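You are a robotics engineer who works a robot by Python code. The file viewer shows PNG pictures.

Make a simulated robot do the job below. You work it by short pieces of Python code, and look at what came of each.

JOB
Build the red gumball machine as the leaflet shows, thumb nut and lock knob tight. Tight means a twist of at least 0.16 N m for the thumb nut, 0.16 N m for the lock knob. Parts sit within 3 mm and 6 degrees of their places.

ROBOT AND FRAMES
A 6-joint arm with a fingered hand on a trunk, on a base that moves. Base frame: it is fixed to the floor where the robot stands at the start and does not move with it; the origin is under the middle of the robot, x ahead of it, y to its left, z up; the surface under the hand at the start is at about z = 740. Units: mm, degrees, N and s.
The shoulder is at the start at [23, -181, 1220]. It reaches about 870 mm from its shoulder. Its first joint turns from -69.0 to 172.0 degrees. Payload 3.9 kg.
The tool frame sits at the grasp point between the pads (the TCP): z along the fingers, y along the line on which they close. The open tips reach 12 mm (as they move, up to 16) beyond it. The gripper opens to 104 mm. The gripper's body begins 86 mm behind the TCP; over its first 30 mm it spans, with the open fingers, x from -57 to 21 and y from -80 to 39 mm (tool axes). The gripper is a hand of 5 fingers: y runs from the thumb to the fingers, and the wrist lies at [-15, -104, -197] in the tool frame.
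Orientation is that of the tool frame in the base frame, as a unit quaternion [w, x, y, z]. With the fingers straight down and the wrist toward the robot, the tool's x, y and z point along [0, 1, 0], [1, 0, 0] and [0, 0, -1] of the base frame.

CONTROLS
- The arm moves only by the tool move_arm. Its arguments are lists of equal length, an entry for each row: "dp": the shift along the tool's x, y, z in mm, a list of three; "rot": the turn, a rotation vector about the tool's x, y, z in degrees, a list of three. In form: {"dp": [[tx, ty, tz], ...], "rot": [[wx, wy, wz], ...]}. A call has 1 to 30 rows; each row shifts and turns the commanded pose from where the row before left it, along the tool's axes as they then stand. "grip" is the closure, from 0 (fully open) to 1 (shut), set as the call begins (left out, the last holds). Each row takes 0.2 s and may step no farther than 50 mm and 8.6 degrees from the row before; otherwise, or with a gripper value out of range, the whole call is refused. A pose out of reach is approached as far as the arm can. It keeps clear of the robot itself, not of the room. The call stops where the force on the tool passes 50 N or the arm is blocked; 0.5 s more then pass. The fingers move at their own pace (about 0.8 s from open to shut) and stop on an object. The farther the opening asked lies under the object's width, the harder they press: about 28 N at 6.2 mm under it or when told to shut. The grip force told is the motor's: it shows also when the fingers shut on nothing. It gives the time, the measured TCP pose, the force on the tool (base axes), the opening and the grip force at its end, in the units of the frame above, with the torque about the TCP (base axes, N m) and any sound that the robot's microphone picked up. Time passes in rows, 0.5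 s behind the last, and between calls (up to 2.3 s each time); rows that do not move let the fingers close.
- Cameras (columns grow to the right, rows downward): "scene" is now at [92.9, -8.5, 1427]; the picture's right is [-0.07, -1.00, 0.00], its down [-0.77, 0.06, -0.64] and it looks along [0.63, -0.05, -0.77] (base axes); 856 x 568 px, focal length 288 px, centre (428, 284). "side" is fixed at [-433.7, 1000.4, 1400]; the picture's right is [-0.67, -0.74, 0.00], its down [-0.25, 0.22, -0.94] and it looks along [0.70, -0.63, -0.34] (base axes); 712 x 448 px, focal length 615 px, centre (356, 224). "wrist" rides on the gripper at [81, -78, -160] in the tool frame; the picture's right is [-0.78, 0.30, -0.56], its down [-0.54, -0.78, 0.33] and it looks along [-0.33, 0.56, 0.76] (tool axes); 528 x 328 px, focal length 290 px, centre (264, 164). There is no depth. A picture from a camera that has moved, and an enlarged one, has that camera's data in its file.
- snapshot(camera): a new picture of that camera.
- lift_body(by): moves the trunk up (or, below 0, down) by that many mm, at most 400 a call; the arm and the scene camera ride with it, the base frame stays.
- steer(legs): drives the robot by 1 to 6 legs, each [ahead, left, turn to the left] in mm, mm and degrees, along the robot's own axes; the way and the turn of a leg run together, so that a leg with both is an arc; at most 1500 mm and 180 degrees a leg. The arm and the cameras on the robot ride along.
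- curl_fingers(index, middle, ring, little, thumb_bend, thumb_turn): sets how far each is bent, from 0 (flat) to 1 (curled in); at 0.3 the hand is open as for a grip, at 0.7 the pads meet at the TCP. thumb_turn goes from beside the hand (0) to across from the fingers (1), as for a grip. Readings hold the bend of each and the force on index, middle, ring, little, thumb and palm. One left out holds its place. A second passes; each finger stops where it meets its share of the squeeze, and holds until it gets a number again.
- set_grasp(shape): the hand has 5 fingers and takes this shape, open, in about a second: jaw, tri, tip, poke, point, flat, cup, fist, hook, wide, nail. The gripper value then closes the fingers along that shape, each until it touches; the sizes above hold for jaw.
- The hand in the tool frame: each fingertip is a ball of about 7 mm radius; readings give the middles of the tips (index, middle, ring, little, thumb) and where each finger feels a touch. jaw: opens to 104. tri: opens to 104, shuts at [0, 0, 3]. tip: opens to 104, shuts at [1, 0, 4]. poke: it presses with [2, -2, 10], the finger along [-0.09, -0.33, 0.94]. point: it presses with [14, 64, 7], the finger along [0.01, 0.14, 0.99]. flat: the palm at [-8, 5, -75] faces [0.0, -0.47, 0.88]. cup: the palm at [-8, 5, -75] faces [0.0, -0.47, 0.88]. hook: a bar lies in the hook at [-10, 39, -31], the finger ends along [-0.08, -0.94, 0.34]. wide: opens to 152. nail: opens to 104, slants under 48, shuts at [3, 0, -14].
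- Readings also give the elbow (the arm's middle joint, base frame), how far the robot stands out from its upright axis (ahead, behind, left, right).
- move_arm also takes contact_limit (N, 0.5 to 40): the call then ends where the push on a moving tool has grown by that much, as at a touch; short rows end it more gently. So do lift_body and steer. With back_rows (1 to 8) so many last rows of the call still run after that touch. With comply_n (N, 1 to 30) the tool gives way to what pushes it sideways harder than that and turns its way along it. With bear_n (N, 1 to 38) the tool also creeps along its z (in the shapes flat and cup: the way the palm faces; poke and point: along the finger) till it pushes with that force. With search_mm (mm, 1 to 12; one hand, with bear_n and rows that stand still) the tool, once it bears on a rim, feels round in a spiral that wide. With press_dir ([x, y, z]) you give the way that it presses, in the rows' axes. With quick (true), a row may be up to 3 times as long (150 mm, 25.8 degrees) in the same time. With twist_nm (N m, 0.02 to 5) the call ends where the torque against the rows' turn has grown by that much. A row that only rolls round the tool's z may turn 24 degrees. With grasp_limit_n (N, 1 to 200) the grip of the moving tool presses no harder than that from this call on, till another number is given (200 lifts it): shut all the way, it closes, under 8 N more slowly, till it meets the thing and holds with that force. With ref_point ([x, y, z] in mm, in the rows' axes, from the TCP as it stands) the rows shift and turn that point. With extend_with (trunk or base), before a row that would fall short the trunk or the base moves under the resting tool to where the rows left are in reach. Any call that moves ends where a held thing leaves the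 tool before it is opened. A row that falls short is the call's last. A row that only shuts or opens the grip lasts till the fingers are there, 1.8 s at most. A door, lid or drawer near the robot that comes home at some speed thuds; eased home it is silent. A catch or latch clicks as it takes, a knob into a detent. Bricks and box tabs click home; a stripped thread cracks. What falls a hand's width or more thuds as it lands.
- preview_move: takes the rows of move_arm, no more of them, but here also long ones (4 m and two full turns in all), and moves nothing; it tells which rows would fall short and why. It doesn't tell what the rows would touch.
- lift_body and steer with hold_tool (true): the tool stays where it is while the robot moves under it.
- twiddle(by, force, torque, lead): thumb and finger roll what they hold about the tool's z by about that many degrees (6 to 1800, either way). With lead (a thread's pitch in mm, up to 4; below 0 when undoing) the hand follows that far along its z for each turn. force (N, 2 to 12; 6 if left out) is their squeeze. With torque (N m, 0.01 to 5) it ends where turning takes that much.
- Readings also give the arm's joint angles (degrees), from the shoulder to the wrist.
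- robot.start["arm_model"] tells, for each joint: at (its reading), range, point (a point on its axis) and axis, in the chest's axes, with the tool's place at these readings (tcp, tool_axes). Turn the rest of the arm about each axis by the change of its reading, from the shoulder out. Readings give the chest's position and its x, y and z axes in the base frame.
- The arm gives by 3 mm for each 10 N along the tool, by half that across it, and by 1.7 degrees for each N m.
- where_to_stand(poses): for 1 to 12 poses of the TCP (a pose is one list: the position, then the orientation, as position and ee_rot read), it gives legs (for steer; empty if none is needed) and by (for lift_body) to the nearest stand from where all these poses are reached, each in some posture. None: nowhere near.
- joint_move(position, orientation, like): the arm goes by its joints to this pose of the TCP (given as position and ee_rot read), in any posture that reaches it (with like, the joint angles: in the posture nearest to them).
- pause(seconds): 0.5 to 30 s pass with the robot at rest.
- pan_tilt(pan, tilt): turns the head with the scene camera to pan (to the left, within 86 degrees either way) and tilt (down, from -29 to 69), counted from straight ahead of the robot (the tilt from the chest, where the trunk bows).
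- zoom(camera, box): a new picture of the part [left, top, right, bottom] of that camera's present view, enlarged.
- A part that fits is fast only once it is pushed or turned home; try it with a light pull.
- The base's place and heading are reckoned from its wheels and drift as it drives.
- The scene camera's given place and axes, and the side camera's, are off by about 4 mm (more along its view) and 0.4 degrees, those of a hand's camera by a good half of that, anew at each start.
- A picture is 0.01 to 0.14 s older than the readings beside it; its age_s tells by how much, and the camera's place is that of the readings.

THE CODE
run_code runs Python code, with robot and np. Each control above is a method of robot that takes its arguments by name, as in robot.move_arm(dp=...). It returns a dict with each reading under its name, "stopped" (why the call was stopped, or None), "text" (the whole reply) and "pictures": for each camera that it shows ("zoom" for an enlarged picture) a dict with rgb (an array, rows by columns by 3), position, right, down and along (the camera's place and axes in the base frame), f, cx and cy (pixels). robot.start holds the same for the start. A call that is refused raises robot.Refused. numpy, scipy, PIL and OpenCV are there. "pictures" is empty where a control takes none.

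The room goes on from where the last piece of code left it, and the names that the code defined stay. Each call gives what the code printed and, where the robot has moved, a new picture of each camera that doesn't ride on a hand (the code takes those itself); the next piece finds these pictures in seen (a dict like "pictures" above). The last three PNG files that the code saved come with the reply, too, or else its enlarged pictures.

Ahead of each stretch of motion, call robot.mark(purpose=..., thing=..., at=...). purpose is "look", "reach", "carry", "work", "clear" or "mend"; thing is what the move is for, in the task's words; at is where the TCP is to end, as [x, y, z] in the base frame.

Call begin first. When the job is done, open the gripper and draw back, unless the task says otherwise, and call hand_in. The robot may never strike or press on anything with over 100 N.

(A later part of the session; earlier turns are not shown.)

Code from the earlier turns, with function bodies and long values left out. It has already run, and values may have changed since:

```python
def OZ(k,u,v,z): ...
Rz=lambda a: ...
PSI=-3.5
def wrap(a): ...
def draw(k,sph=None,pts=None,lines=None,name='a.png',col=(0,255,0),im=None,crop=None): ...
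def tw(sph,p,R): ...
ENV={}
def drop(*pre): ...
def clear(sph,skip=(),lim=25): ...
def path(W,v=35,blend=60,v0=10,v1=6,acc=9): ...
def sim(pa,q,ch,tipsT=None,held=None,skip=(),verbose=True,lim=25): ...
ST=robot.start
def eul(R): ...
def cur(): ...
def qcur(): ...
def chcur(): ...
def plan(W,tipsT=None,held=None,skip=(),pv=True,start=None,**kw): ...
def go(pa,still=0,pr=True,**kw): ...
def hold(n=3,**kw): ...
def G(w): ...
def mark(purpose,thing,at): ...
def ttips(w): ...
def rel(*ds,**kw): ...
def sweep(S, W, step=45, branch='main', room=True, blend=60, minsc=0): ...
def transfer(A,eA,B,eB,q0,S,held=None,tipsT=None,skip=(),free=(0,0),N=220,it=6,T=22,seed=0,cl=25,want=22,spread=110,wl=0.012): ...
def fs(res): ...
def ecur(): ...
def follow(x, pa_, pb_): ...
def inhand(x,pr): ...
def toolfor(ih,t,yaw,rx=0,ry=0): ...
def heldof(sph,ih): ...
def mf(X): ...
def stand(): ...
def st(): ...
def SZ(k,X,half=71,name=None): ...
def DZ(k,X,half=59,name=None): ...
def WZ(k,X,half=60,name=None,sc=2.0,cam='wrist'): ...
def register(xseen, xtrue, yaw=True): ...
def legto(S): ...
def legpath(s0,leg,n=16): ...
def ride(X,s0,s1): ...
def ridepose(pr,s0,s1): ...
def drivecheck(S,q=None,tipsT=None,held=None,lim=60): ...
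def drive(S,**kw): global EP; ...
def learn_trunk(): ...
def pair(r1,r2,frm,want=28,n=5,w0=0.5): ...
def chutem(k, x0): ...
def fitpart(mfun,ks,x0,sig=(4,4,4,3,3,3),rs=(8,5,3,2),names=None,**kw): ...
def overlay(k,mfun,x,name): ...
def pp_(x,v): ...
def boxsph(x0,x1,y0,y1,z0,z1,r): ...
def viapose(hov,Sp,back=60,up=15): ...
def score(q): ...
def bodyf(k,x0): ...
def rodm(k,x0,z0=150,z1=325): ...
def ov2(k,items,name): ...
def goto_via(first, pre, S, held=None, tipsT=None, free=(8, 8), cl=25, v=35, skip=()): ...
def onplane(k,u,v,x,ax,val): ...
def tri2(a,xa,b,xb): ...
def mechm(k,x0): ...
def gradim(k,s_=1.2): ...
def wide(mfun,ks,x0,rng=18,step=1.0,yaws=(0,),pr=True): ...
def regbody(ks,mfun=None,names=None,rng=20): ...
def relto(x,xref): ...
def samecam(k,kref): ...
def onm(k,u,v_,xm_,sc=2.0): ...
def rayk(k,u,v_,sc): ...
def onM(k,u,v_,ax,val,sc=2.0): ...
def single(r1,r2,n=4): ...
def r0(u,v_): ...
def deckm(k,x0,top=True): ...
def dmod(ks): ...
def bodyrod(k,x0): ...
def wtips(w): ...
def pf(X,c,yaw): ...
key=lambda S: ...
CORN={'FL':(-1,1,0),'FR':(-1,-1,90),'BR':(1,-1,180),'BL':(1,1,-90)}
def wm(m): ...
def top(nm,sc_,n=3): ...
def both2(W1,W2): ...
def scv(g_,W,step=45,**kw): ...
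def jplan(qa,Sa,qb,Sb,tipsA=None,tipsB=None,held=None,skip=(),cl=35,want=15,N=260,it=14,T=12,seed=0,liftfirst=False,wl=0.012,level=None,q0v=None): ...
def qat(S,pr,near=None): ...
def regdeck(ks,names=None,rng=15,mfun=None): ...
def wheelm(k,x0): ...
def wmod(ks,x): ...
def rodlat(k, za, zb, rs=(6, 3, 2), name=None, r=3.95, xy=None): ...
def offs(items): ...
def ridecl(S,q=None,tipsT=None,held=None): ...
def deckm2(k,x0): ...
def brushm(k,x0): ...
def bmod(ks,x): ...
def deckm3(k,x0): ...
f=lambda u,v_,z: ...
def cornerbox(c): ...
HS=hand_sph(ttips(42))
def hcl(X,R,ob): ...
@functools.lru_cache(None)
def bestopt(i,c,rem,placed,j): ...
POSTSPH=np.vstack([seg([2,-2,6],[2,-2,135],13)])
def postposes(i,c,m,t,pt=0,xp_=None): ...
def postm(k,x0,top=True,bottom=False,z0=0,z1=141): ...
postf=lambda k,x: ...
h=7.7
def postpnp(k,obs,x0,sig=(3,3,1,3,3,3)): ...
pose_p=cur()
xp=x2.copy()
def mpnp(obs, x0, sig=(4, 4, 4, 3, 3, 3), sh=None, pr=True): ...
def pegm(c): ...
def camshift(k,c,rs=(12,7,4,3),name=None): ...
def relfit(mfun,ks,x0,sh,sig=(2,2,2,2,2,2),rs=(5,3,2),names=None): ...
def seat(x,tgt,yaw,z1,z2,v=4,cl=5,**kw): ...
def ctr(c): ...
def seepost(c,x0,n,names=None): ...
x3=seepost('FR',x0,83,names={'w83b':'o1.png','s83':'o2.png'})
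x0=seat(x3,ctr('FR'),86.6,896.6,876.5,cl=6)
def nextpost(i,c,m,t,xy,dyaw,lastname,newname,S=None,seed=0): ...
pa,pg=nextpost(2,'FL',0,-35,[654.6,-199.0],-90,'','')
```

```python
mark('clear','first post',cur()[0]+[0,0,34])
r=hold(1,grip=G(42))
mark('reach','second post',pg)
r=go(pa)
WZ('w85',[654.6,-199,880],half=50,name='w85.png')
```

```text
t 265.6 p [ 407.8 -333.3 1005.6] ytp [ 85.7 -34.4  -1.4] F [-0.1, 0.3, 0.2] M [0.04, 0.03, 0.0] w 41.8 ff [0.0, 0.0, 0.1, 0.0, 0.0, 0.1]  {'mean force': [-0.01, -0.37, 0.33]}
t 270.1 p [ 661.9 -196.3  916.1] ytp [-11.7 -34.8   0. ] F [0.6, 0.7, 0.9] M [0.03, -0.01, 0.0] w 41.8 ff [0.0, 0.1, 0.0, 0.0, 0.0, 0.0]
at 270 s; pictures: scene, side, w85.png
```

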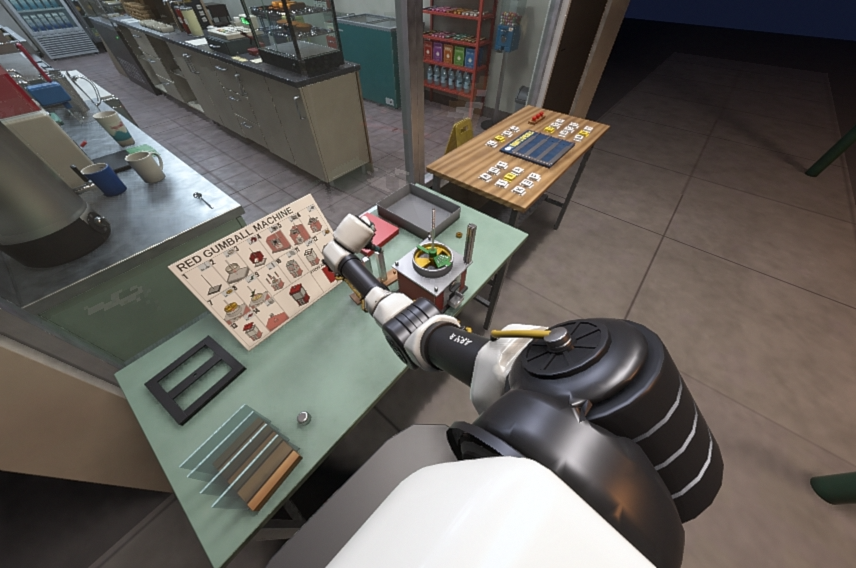

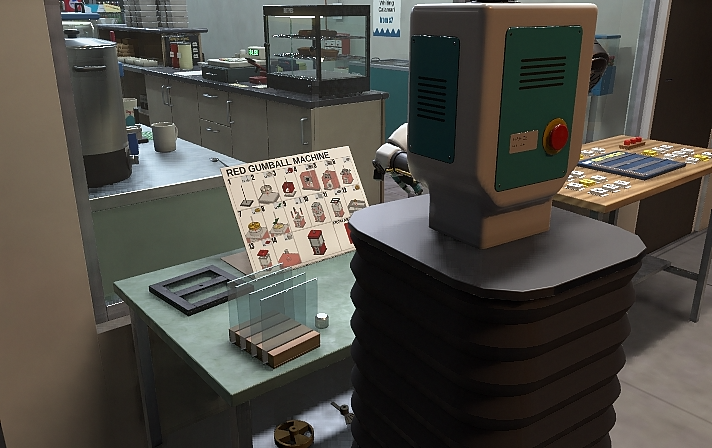

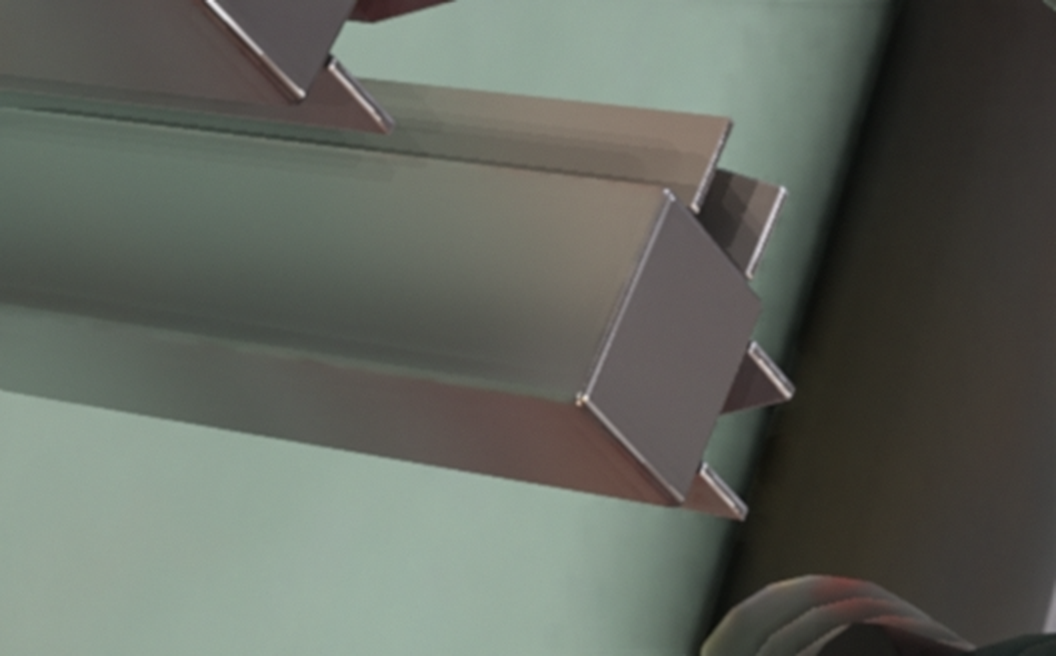

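```python
def pickpost(i,c,m,t,k,pts,name,n,z=891.5,dy=2.0):
    global xp,pose_p
    A=np.array([OZ(k,*a,z) for a in pts]); yaw=np.degrees(np.arctan2(*(A[0]+A[1]-A[2]-A[3])[[1,0]])); print('top',A.mean(0),'yaw %.1f'%yaw,np.linalg.norm(A-np.roll(A,1,0),axis=1).round(1))
    xp=np.r_[A.mean(0)[:2],z-141,0,0,np.clip(yaw,-12.3,-10.3)]; (pg,R),ih,_=postposes(i,c,m,t,xp_=xp); pg=pg+dy*R[:,1]
    mark('reach',name,pg)
    go(path([cur(),(pg+[0,0,25],R,10),(pg,R)],v=14,v0=7,v1=4))
    hold(3,grip=1,grasp_limit_n=16)
    if ST['finger_force']<12: hold(2)
    print(ST['fingertips'][0],ST['fingertips'][4]); pose_p=cur()
    mark('carry',name,ctr(c)+[0,0,127])
    r=go(rel((0,0,27),v=7,v0=3,v1=6),contact_limit=8)
    x0=follow(xp,pose_p,cur()); WZ('w%d'%n,x0[:3]+[0,0,75],half=125)
    xp=fitpart(postf,['w%d'%n],x0,(1.5,1.5,.5,1,1,2),rs=(8,5,3,2),names={'w%d'%n:'o1.png'}); pose_p=cur(); drop('post%d'%i); print(x0); return r
def carrypost(c,dyaw,seed=0,zb=907):
    ih=inhand(xp,pose_p); hp=heldof(POSTSPH,ih); pp,R2=toolfor(ih,[*ctr(c)[:2],zb],PSI+CORN[c][2]); e0=ecur(); e1=eul(R2); e1[0]=e0[0]+wrap(e1[0]-e0[0]-dyaw)+dyaw; print(pp,e1)
    W=transfer(cur()[0],e0,pp+[0,0,14],e1,qcur(),chcur(),held=hp,cl=30,spread=80,wl=0.02,want=16,skip=('prack',),it=8,seed=seed)
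    pa=plan(W[1:]+[(pp,R2)],held=hp,pv=False,v=36 if abs(dyaw)<120 else 43,v0=8,v1=5,acc=8); print(pa[0][::2].round().T); return pa
r=pickpost(2,'FL',0,-35,'w85',[(667,189),(763,304),(682,504),(581,400)],'second post',86)
pa=carrypost('FL',8)
```

```text
top [ 654.8  -199.59  891.5 ] yaw -10.1 [15.2 15.8 15.2 15.2]
t 271.3 p [ 660.2 -199.2  876.6] ytp [-10.2 -34.7  -0.2] F [-0.1, 0.1, 0.0] M [0.02, -0.02, -0.01] w 41.8 ff [0.0, 0.1, 0.0, 0.1, 0.0, 0.0]  
t 273.5 p [ 660.5 -198.8  876.1] ytp [-10.2 -34.7  -0.2] F [0.7, -0.1, -0.1] M [-0.02, 0.02, 0.02] w 16.3 ff [16.9, 0.0, 0.0, 0.1, 15.2, 0.0]  {'mean force': [0.18, -0.04, -0.07]}
[0.0, 14.2, 4.2] [-0.4, -17.6, 3.7]
t 275.0 p [ 662.3 -198.5  903.4] ytp [-10.2 -34.5  -0.2] F [0.4, 0.5, -1.4] M [0.0, -0.03, 0.02] w 16.3 ff [16.7, 0.0, 0.1, 0.1, 15.1, 0.1]  
fit [ 655.74 -200.66  777.58    1.14    0.56  -10.58] sd [0.13 0.35 0.41 0.26 0.11 0.37] n 48 inl 0.92
[ 656.63 -198.95  777.8     0.15   -0.01  -10.3 ]
[ 424.07 -181.89 1032.81] [ -3.09 -35.57   0.52]
transfer: margin 14 clear 28 len 388 end [ -5.  43. 130.   6. -85.   4.]
rows 14 err 0.0 dq 9 |q6| 49 self 44 marg [ 60.  31.  15. 136.  23. 152.] end [ -6.  41. 128.   4. -83.   3.] {'arm': {}, 'hand': {}, 'held': {'prack': 20.5, 'body': 25.0, 'deck': 20.0, 'deckpeg1': 2.0}}
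[[ 662.  661.  650.  615.  555.  486.  435.  424.]
 [-198. -207. -210. -197. -180. -176. -181. -182.]
 [ 903.  932.  991. 1048. 1076. 1070. 1051. 1033.]]
at 275 s; pictures: scene, side, o1.png
```

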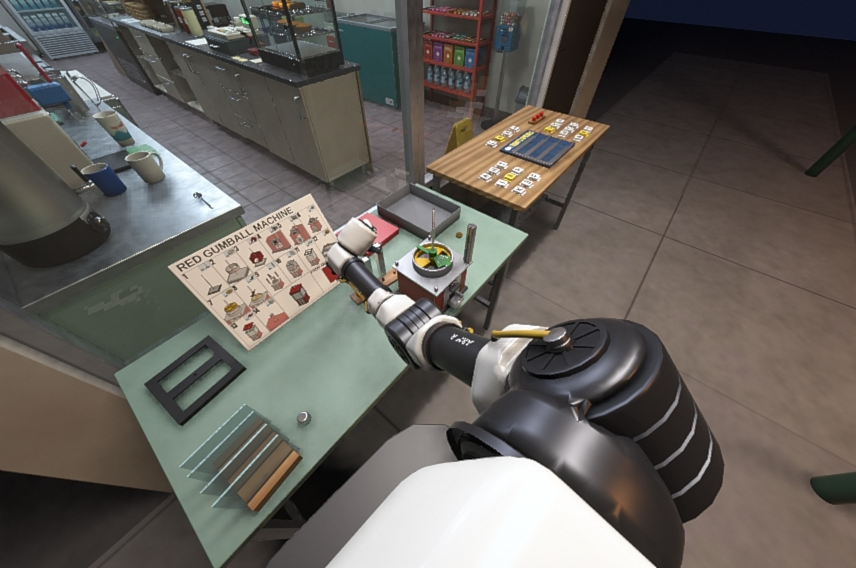

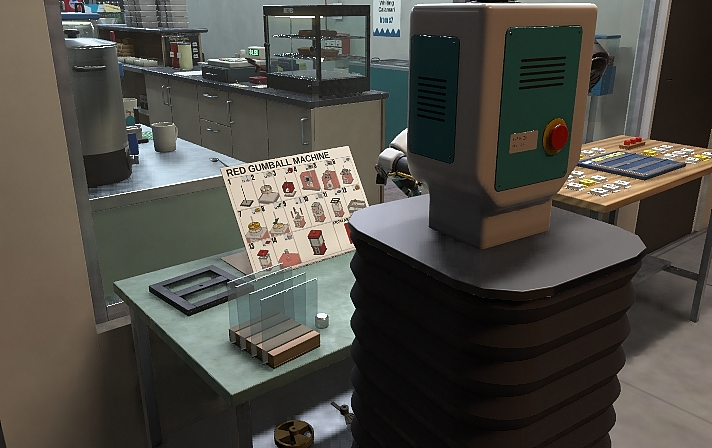

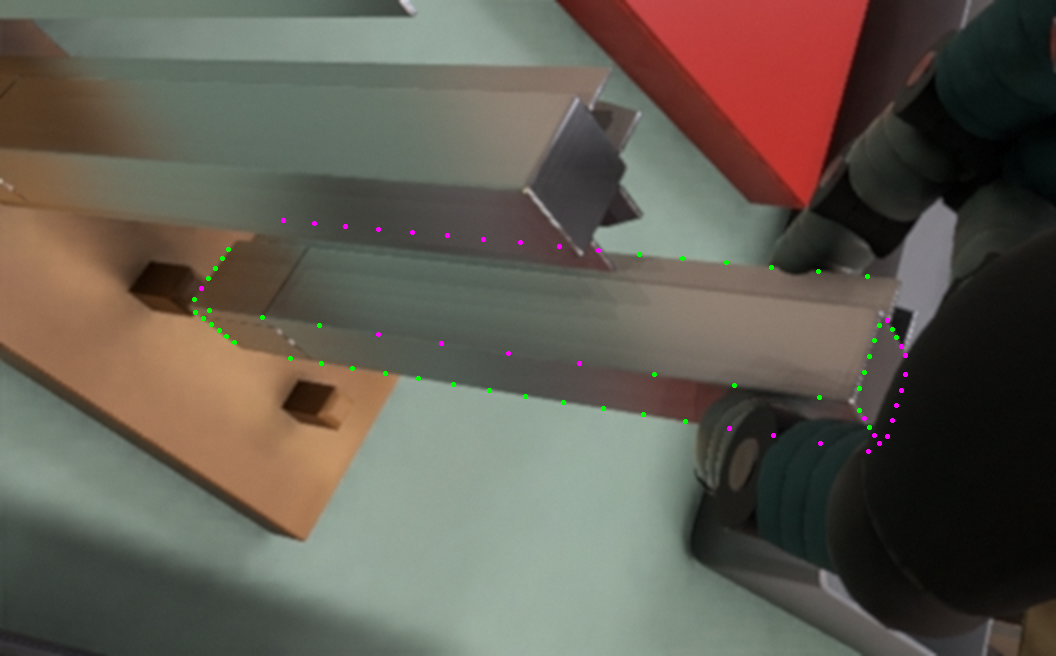

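```python
r=go(pa); x0=follow(xp,pose_p,cur()); print(x0)
x3=seepost('FL',x0,87,names={'w87a':'o1.png','w87b':'o2.png','s87':'o3.png'})
```

```text
t 278.4 p [ 421.1 -180.  1033.1] ytp [ -3.  -35.6   0.7] F [1.0, -0.1, -1.1] M [0.01, -0.03, -0.01] w 16.3 ff [17.2, 0.0, 0.0, 0.0, 15.1, 0.1]  
[ 416.8  -185.54  907.28   -0.08   -0.18   -3.41]
{'w': array([-0.32, -0.91, -0.  ]), 's': array([0., 0., 0.])}
fit [ 416.35 -185.32  905.4     0.15    1.28   -2.92] sd [0.11 0.26 0.37 0.23 0.11 0.21] n 88 inl 0.83
off peg [-3.14  1.69 25.2 ]
at 278 s; pictures: scene, side, o1.png, o2.png, o3.png
```

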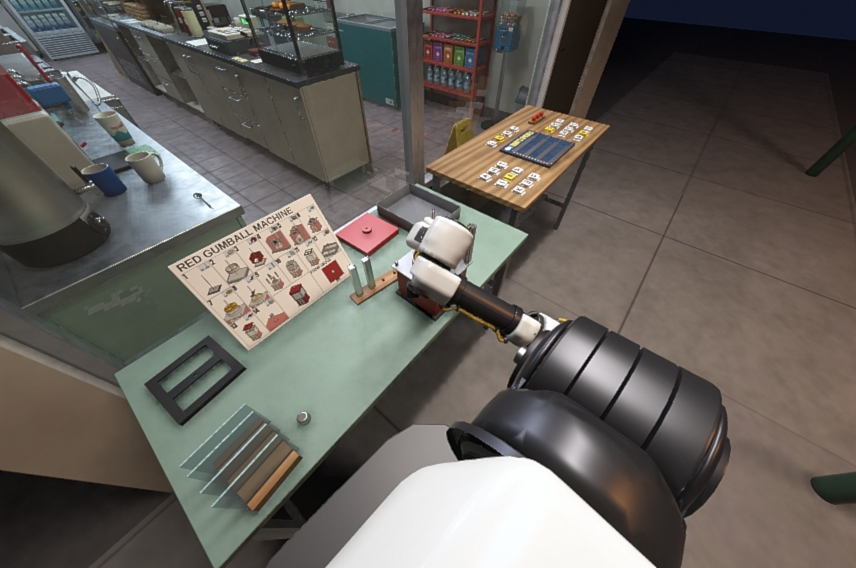

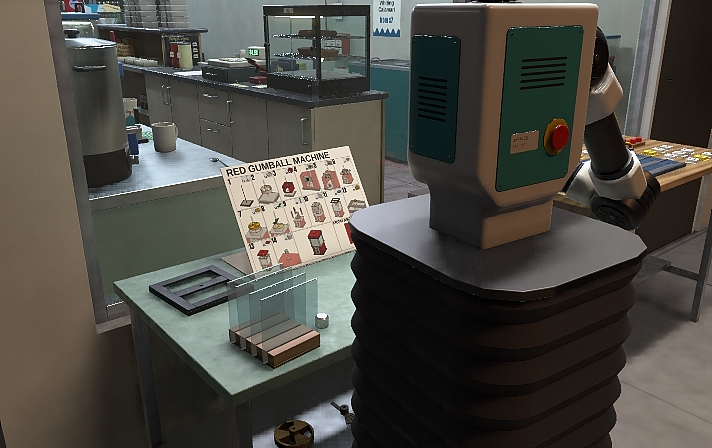

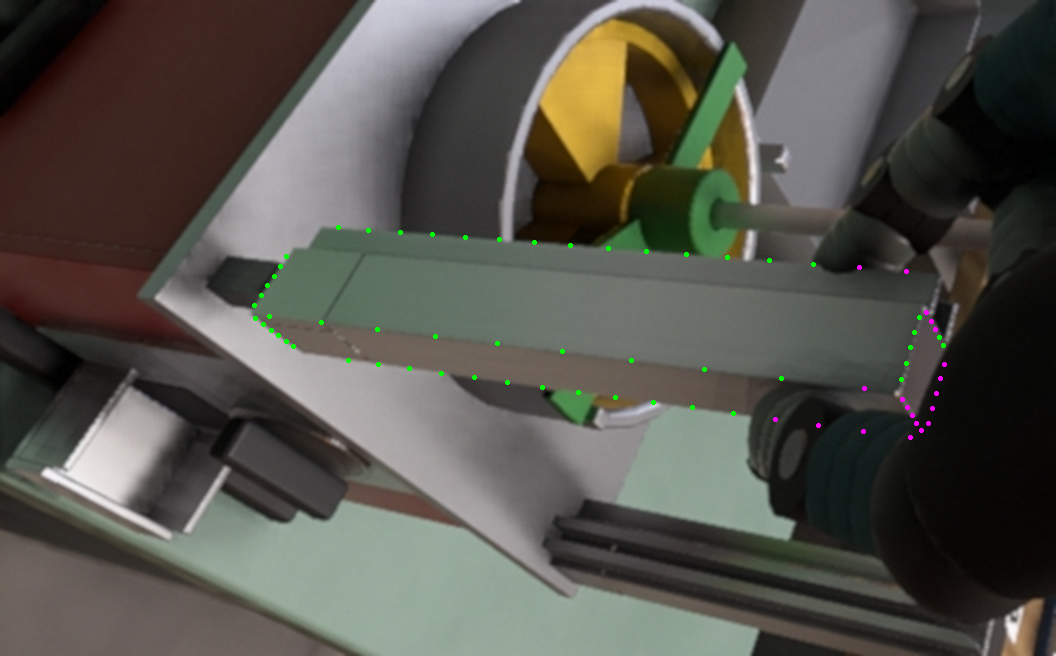

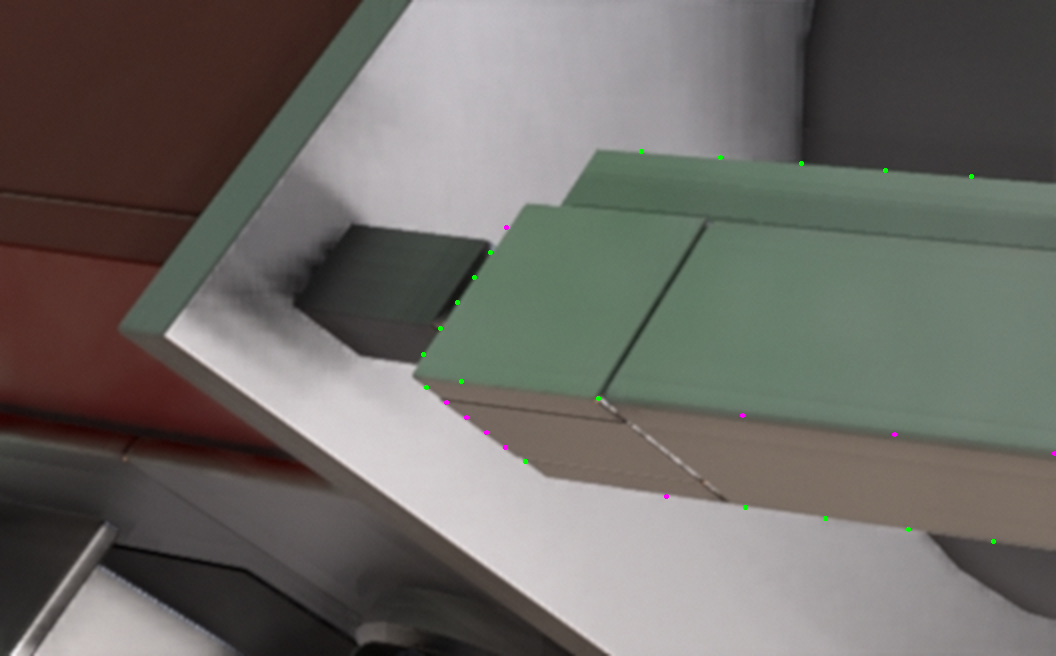

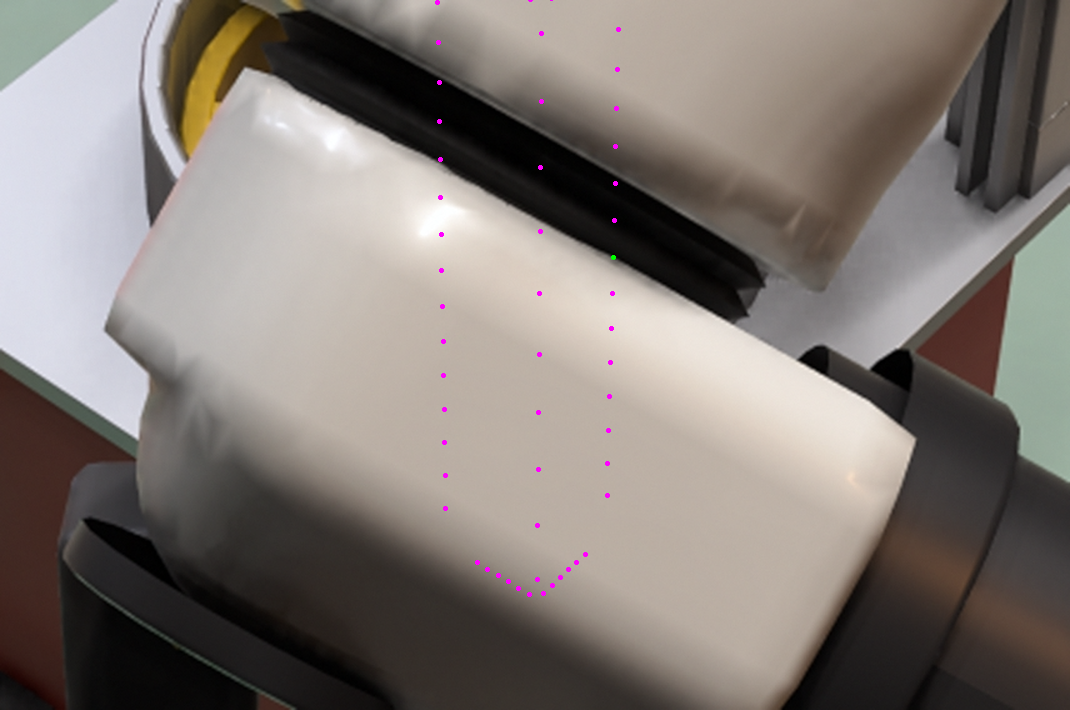

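```python
def wonly(ks,c,x0,sz):
    sh={'w':camshift(ks[1],c)}; x=relfit(postf,ks,x0,sh,sig=(2,2,sz,2,2,2),rs=(6,4,3,2)); print('   off',(Rz(-PSI)@(x[:3]-ctr(c))).round(2)); return x
a=wonly(['w80','w81'],'FR',np.array([406.53,-344.81,906.35,0.78,0.07,85.31]),2)
b=wonly(['w83a','w83b'],'FR',np.array([410.43,-344.02,896.33,-0.07,-0.12,86.38]),2)
c_1=wonly(['w87a','w87b'],'FL',x3,2)
c_2=wonly(['w87a','w87b'],'FL',np.r_[x3[:2]+[-.6,1.4],906.8,x3[3:]],.02)
```

```text
fit [ 407.76 -344.42  904.59    0.66    0.2    85.18] sd [0.26 0.09 0.38 0.08 0.21 0.23] n 89 inl 0.91
   off [-2.27 -1.23 24.39]
fit [ 411.11 -343.76  895.37   -0.06   -0.07   86.67] sd [0.24 0.09 0.37 0.08 0.2  0.16] n 87 inl 0.86
   off [ 1.04 -0.38 15.17]
fit [ 416.4  -185.45  905.21    0.26    1.33   -2.95] sd [0.11 0.25 0.36 0.22 0.11 0.21] n 87 inl 0.82
   off [-3.08  1.56 25.01]
fit [ 415.93 -184.35  906.8    -0.62    0.86   -2.14] sd [0.06 0.06 0.02 0.08 0.05 0.29] n 86 inl 0.76
   off [-3.61  2.64 26.6 ]
at 278 s; pictures: none, as the robot has not moved
```

```python
x3=np.array([415.97,-184.5,906.6,0.1,1.2,-2.7])
x0=seat(x3,ctr('FL'),-3.4,902.0,877,cl=6)
WZ('w88',x0[:3]+[0,0,5],half=50,name='w88.png')
```

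```text
shift [ 0.8 -2.5 -4.5]
t 280.5 p [ 423.3 -181.7 1005.2] ytp [ -3.6 -36.1   1.8] F [0.6, -0.3, 1.1] M [-0.04, -0.03, -0.02] w 16.3 ff [17.4, 0.0, 0.0, 0.0, 15.1, 0.0]  
now [-77.36  78.06 878.68] [-0.45  0.17 -3.31]
at 281 s; pictures: scene, side, w88.png
```

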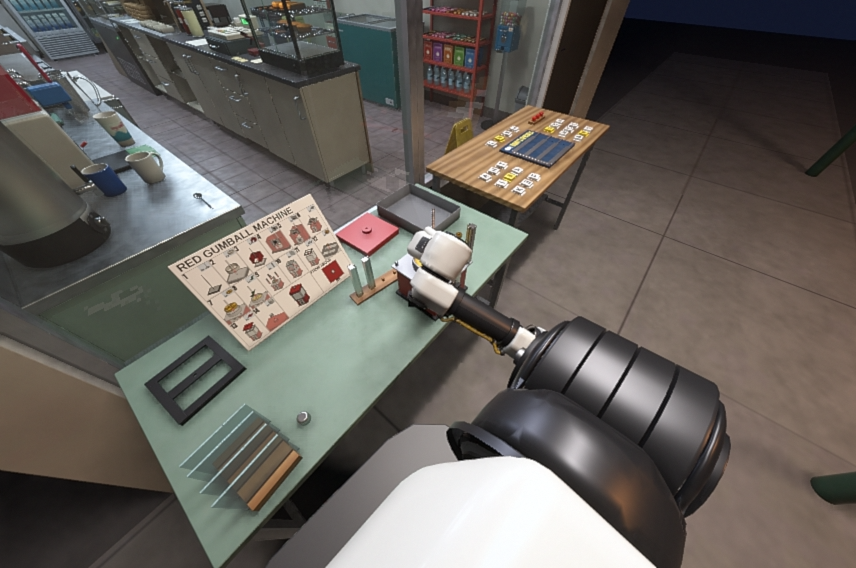

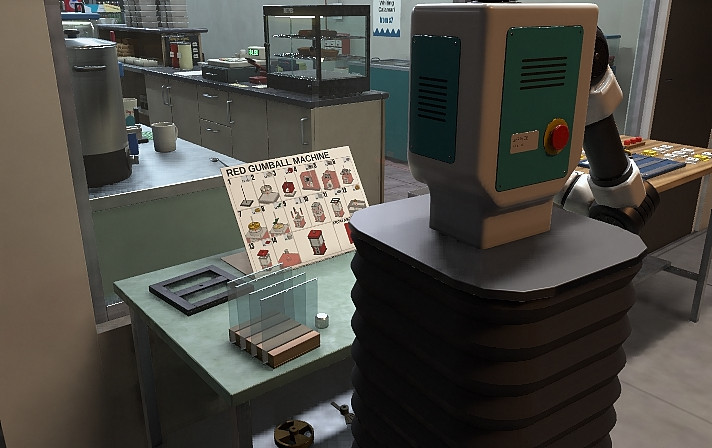

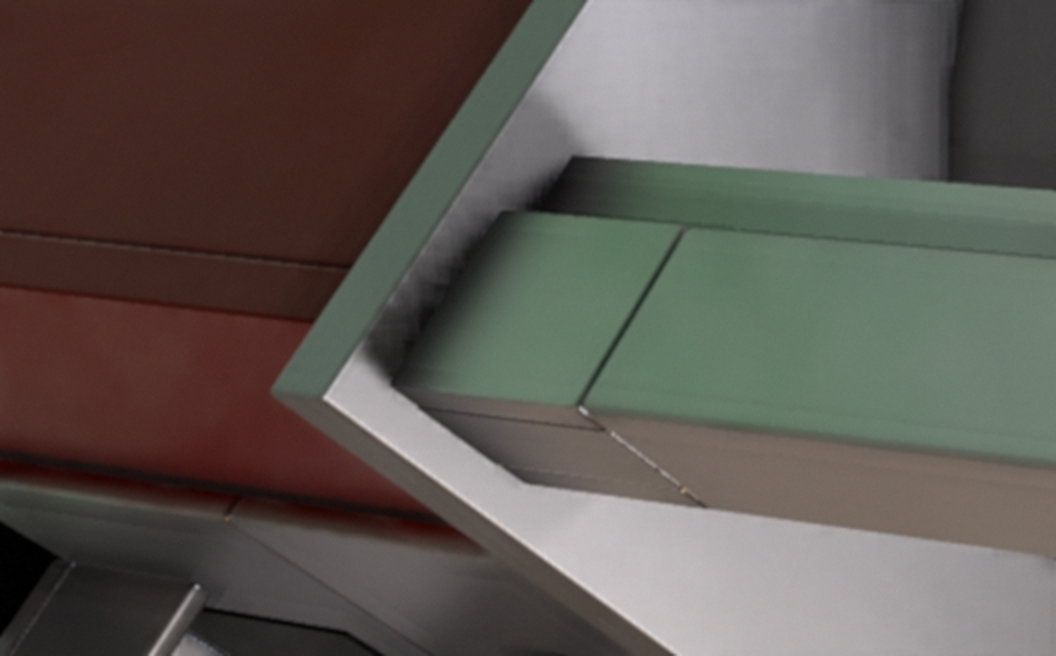

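```python
ENV['cpostFL']=cornerbox('FL'); S=stand()
for t in (0,8,16,24):
    (pg,R),ih,(pp,R2)=postposes(1,'BL',0,t)
    r1=sweep(S[None],[(pg+[0,0,40],R),(pg,R)]); r2=sweep(S[None],[(pp+[0,0,28],R2),(pp,R2)])
    print(t,fs(r1),'|',fs(r2),clear(tw(HS,pg,R),lim=30),clear(tw(HS,pp,R2),lim=30))
pa,pg=nextpost(1,'BL',0,14,[664.3,-150.3],0,'','')
```

```text
0 37 [ 41.  15.  57.  15. -62.  -5.] [ 42.  14.  50.  15. -55.  -7.] | 13 [  45.   12.   67.  -28. -102.   69.] [ 43.  12.  66. -28. -99.  71.] {'post1': 8.7} {}
8 34 [ 42.  18.  55.  26. -63.  -6.] [ 43.  17.  46.  26. -55. -10.] | 15 [  39.   13.   76.  -24. -100.   73.] [ 37.  13.  75. -24. -97.  75.] {'post0': 29.9, 'post1': 8.7} {}
16 25 [ 44.  21.  51.  36. -62.  -8.] [ 47.  20.  40.  38. -55. -14.] | 18 [ 34.  15.  84. -21. -97.  78.] [ 32.  15.  82. -21. -93.  80.] {'post0': 29.6, 'post1': 8.7} {}
24 7 [ 47.  23.  43.  47. -62. -12.] [ 57.  22.  19.  51. -52. -27.] | 23 [ 29.  17.  90. -18. -92.  84.] [ 27.  16.  88. -19. -88.  86.] {'rod': 23.0, 'post0': 29.2, 'post1': 8.2} {}
transfer: margin 15 clear 18 len 483 end [ 44.  20.  52.  33. -63.  -8.]
rows 14 err 0.0 dq 10 |q6| 63 self 84 marg [ 58.  43.  16. 131.  20. 164.] end [ 44.  20.  52.  33. -63.  -8.] {'arm': {}, 'hand': {'post1': 19.3, 'cpostFL': 9.1}}
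[[ 423.  424.  460.  513.  555.  605.  647.  668.]
 [-182. -182. -175. -168. -164. -159. -154. -152.]
 [1005. 1032. 1071. 1071. 1017.  963.  932.  919.]]
at 281 s; pictures: none, as the robot has not moved
```

```python
mark('clear','second post',cur()[0]+[0,0,34])
r=hold(1,grip=G(42))
mark('reach','third post',pg)
r=go(pa)
WZ('w89',[664.3,-150.3,885],half=45,name='w89.png')
```

```text
t 282.0 p [ 423.1 -184.4 1003. ] ytp [ -3.6 -36.1   1.8] F [0.2, 0.2, 0.0] M [-0.03, 0.02, -0.01] w 42.2 ff [0.1, 0.1, 0.0, 0.0, 0.0, 0.0]  {'mean force': [0.06, -0.19, 0.47]}
t 285.4 p [ 669.3 -152.9  916.9] ytp [-11.2  14.3  -0. ] F [0.5, -0.2, 0.3] M [0.03, -0.04, -0.01] w 42.2 ff [0.1, 0.0, 0.0, 0.1, 0.1, 0.0]
at 285 s; pictures: scene, side, w89.png
```

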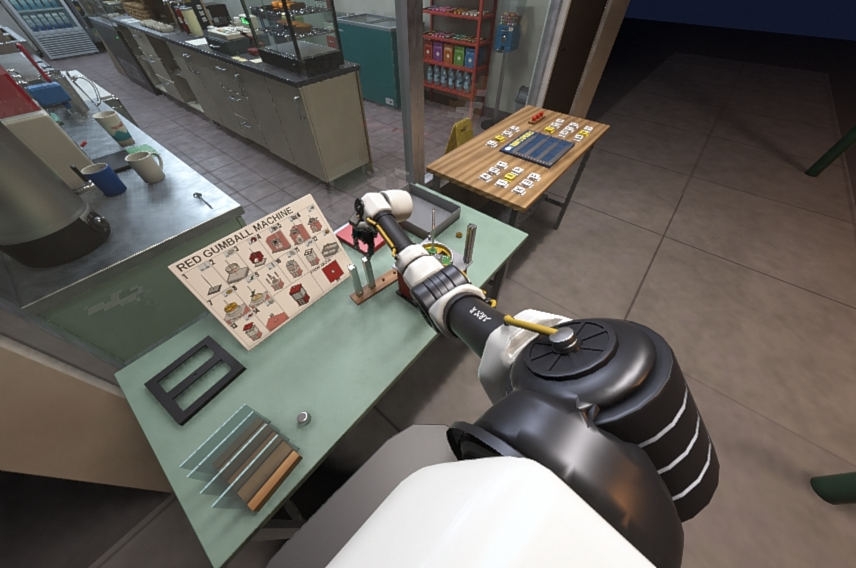

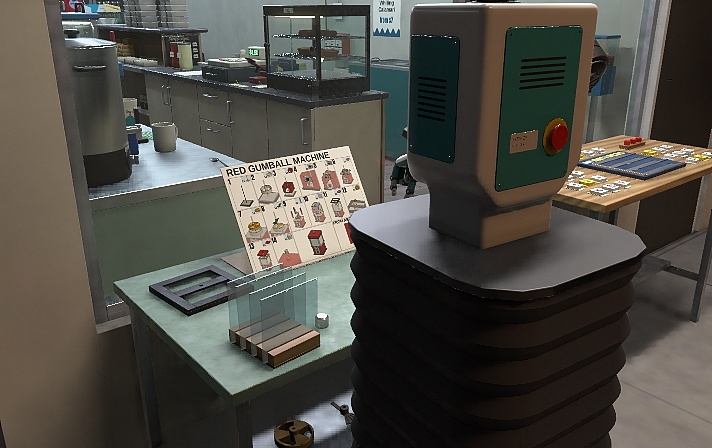

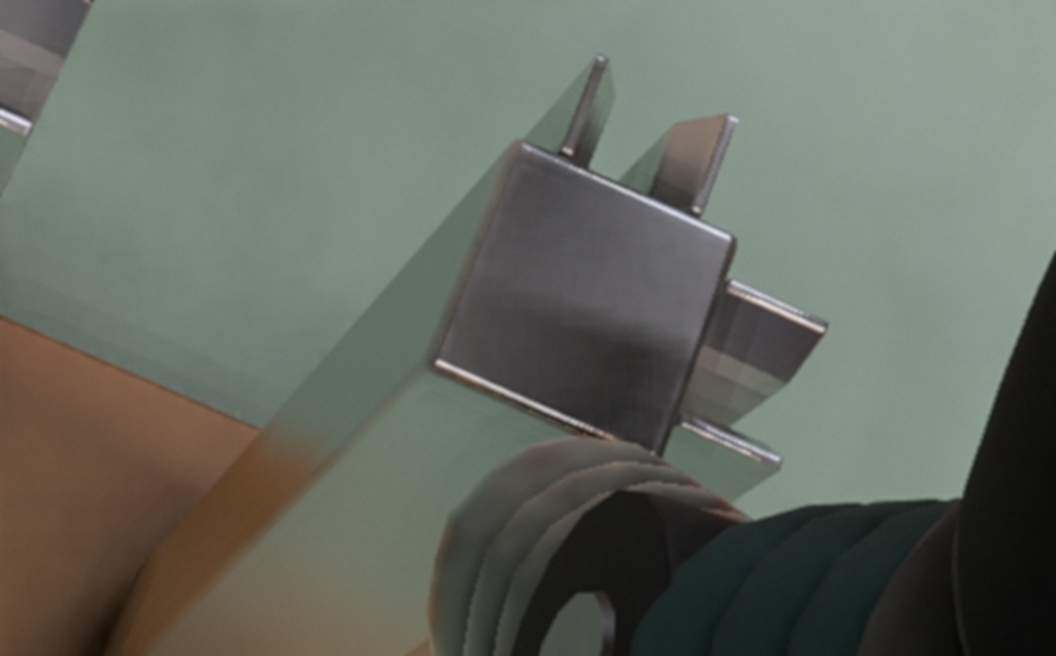

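```python
r=pickpost(1,'BL',0,14,'w89',[(518,140),(738,238),(660,462),(431,363)],'third post',90)
pa=carrypost('BL',-82)
```

```text
top [ 664.95 -152.36  891.5 ] yaw -10.5 [15.2 15.4 15.2 15.4]
t 286.9 p [ 670.5 -155.1  877. ] ytp [-10.7  14.4  -0. ] F [-0.1, 1.2, 0.8] M [0.0, 0.02, 0.0] w 42.2 ff [0.1, 0.0, 0.0, 0.0, 0.1, 0.1]  
t 289.1 p [ 670.3 -155.4  876.7] ytp [-10.7  14.3  -0.1] F [0.8, 0.6, -0.5] M [-0.03, 0.01, 0.03] w 16.2 ff [17.1, 0.0, 0.0, 0.1, 15.7, 0.0]  {'mean force': [-0.03, 0.06, 0.34]}
[1.4, 12.7, 4.0] [0.4, -17.4, 3.5]
t 290.5 p [ 669.4 -154.5  905.3] ytp [-10.8  14.3  -0.1] F [-0.4, -0.6, -1.4] M [0.0, -0.02, -0.01] w 16.2 ff [16.9, 0.0, 0.1, 0.1, 15.4, 0.1]  
fit [ 662.97 -151.3   778.09    0.23    1.    -11.77] sd [0.27 0.19 1.04 0.11 0.13 0.52] n 55 inl 0.84
[ 664.01 -151.44  779.1     0.      0.02  -10.63]
[ 573.45 -201.01 1034.32] [-92.57  14.23   0.89]
transfer: margin 17 clear 23 len 460 end [ 36.  15.  84. -23. -98.  75.]
rows 17 err 0.0 dq 9 |q6| 61 self 62 marg [100.  37.  46. 130.  17.  96.] end [ 35.  14.  83. -23. -97.  76.] {'arm': {}, 'hand': {}, 'held': {'prack': 21.0, 'body': 25.0, 'deck': 20.0, 'deckpeg0': 2.0}}
[[ 669.  663.  652.  642.  631.  619.  604.  585.  574.]
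 [-154. -161. -170. -175. -177. -180. -186. -195. -201.]
 [ 905.  911.  933.  971. 1012. 1044. 1059. 1057. 1043.]]
at 291 s; pictures: scene, side, o1.png
```

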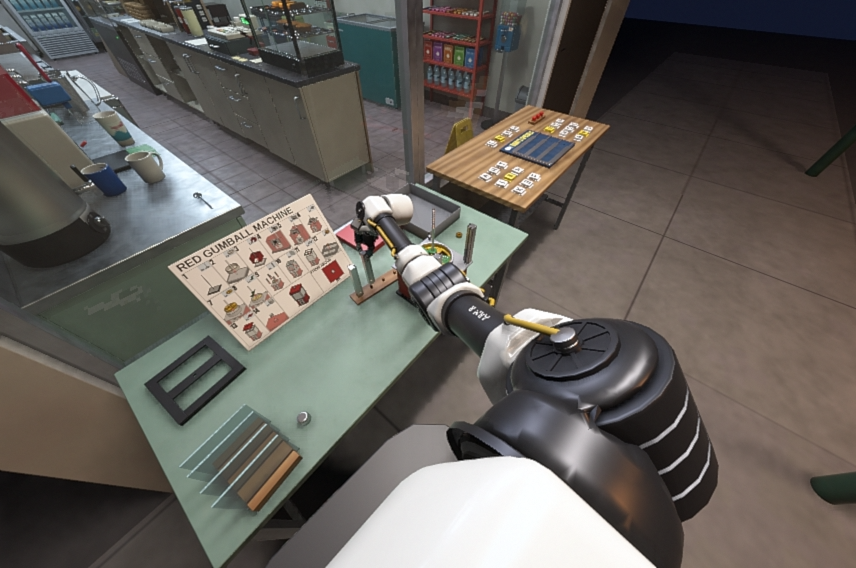

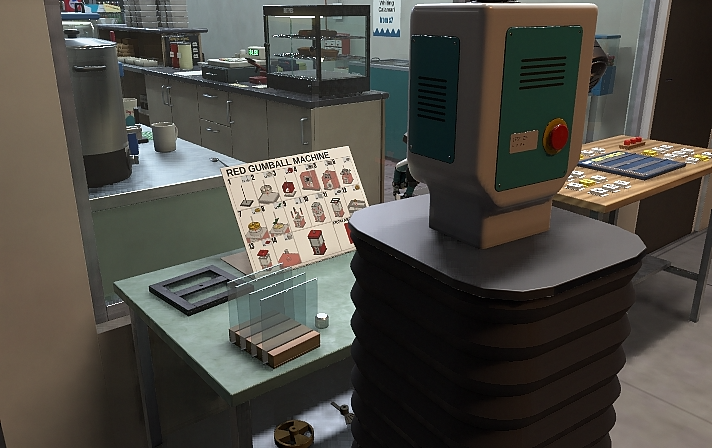

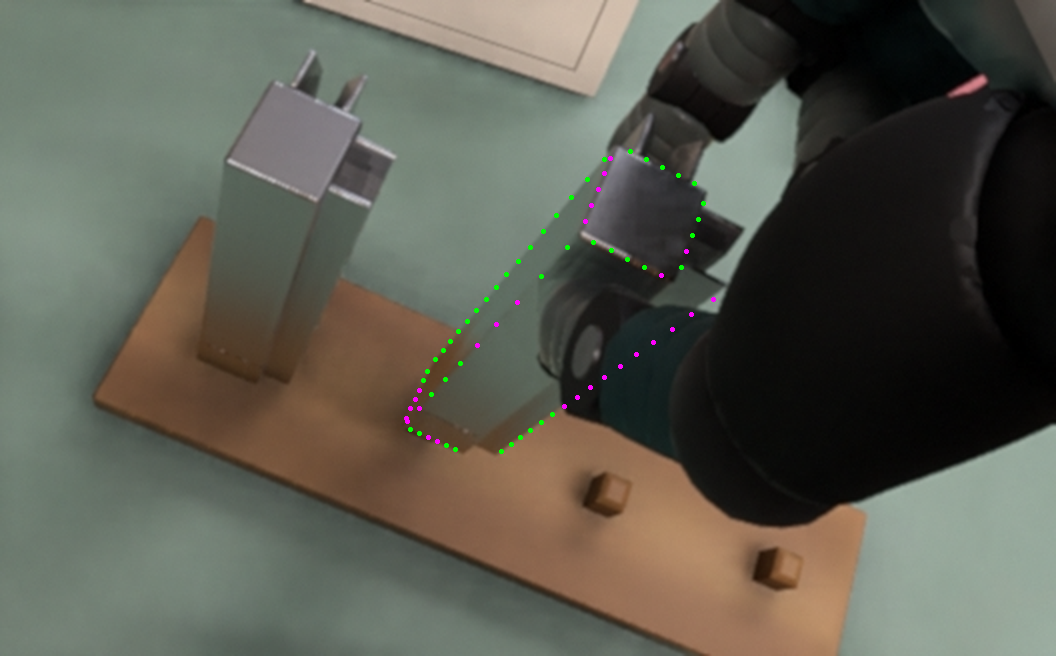

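```python
r=go(pa); x0=follow(xp,pose_p,cur()); print(x0)
x3=seepost('BL',x0,91,names={'w91b':'o2.png','s91':'o3.png'})
```

```text
t 294.4 p [ 572.5 -202.9 1033. ] ytp [-92.5  13.9   1.3] F [0.4, 0.5, -1.0] M [0.04, 0.0, -0.01] w 16.5 ff [17.0, 0.0, 0.0, 0.0, 15.1, 0.1]  
[ 573.84 -199.28  905.64   -0.41    0.32  -93.39]
{'w': array([-1.08, -1.13, -0.  ]), 's': array([ 0.16, -0.48,  0.  ])}
fit [ 573.19 -198.88  905.1    -0.53    0.79  -95.8 ] sd [0.07 0.11 0.27 0.06 0.04 0.43] n 38 inl 0.71
off peg [-2.16 -2.54 24.9 ]
at 294 s; pictures: scene, side, o2.png, o3.png
```

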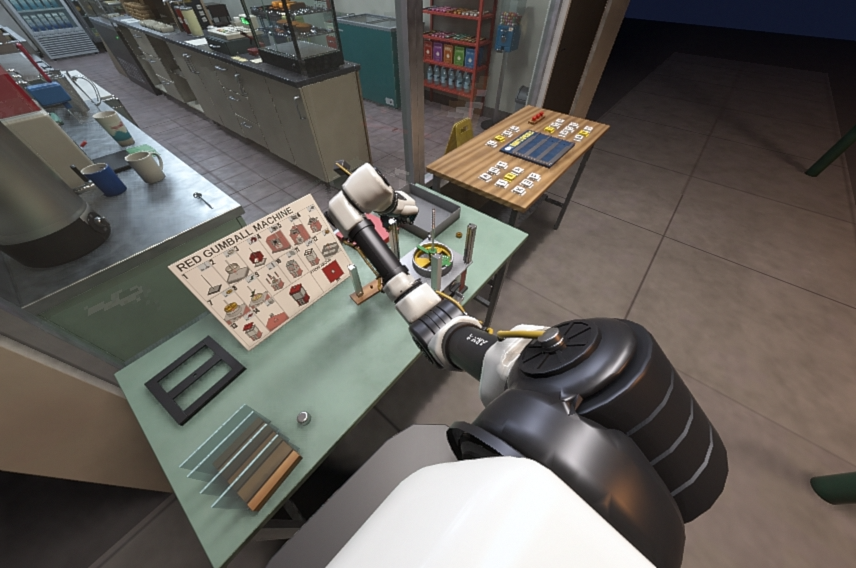

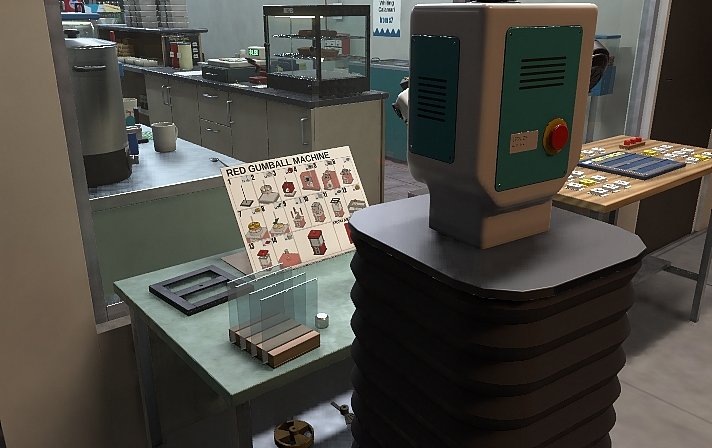

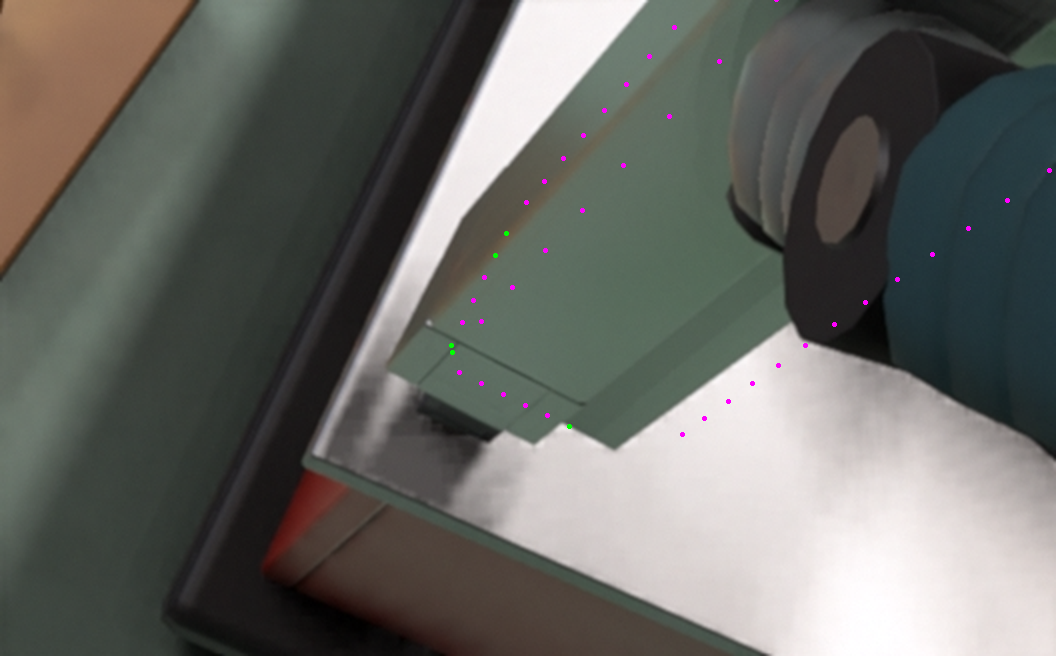

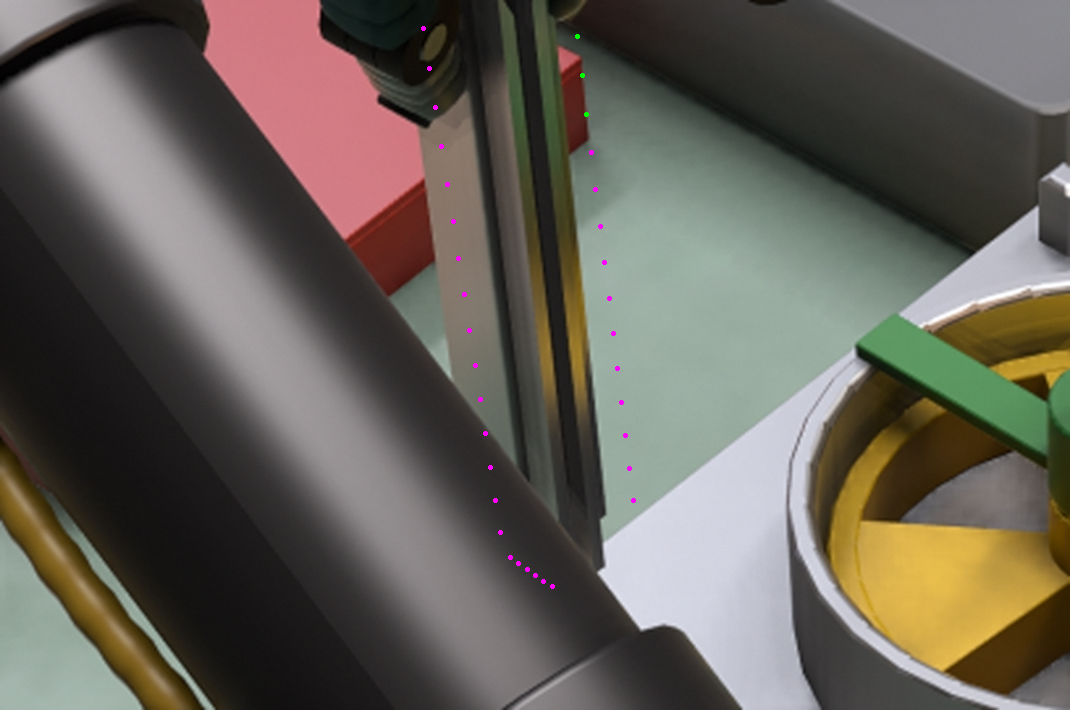

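```python
print('peg',[mf(OZ('w91b',*u,880.2)).round(1)[:2] for u in [(418,417),(489,443),(313,456)]])
draw('w91a',name='a.png')
x1=mpnp([('w91b',(-h,h,0),(388,369)),('w91b',(-h,-h,0),(534,445)),('w91b',(h,h,0),(464,215))],x0,sig=(8,8,.3,3,3,3)); print(mf(x1[:3]))
```

```text
peg [array([80.6, 81.8]), array([72.8, 81.3]), array([88.6, 89.2])]
pnp [ 576.77 -197.72  905.67   -1.83   -0.46  -95.84] res [ 0. -0. -1. -3.  0.  4.]
[ 79.36  77.3  905.67]
at 294 s; pictures: a.png
```

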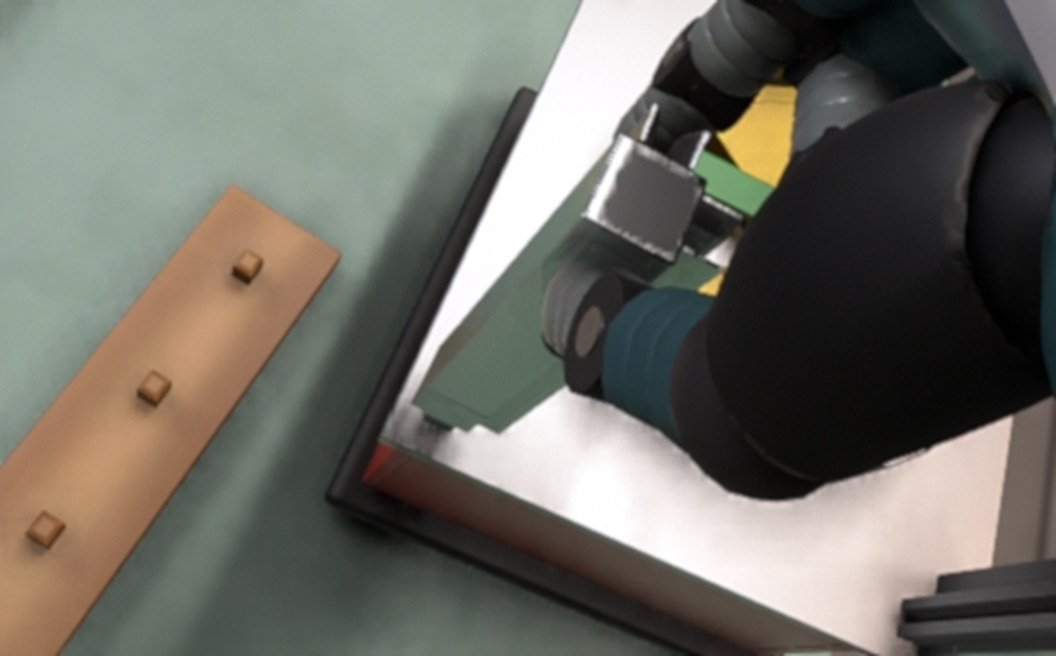

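```python
sh={'w':Rz(PSI)@np.array([-1.4,-0.75,0]),'s':np.array([0.1,-0.1,0])}
x1=mpnp([('w91b',(-h,h,0),(388,369)),('w91b',(-h,-h,0),(534,445)),('w91b',(h,h,0),(464,215)),('w91a',(h,h,141),(620,135)),('w91a',(h,-h,141),(705,178)),('w91a',(-h,-h,141),(673,262)),('w91a',(-h,h,141),(583,215))],x0,sig=(8,8,.5,3,3,3),sh=sh); print(mf(x1[:3]))
x3=relfit(postf,['w91a','w91b','s91'],x1,sh,sig=(1,1,.5,1,1,2),rs=(6,4,3,2),names={'w91b':'o2.png','s91':'o3.png'}); print('off peg',(Rz(-PSI)@(x3[:3]-ctr('BL'))).round(2))
```

```text
pnp [ 578.21 -197.02  905.66    0.4    -0.12  -95.89] res [ 1. -0. -0. -3. -1.  5.  0. -3.  1.  0. -1.  1. -1.  0.]
[ 80.76  78.09 905.66]
fit [ 578.68 -196.33  907.49    0.28   -0.26  -95.51] sd [0.05 0.09 0.27 0.07 0.04 0.29] n 115 inl 0.78
off peg [ 3.16  0.34 27.29]
at 294 s; pictures: o2.png, o3.png
```

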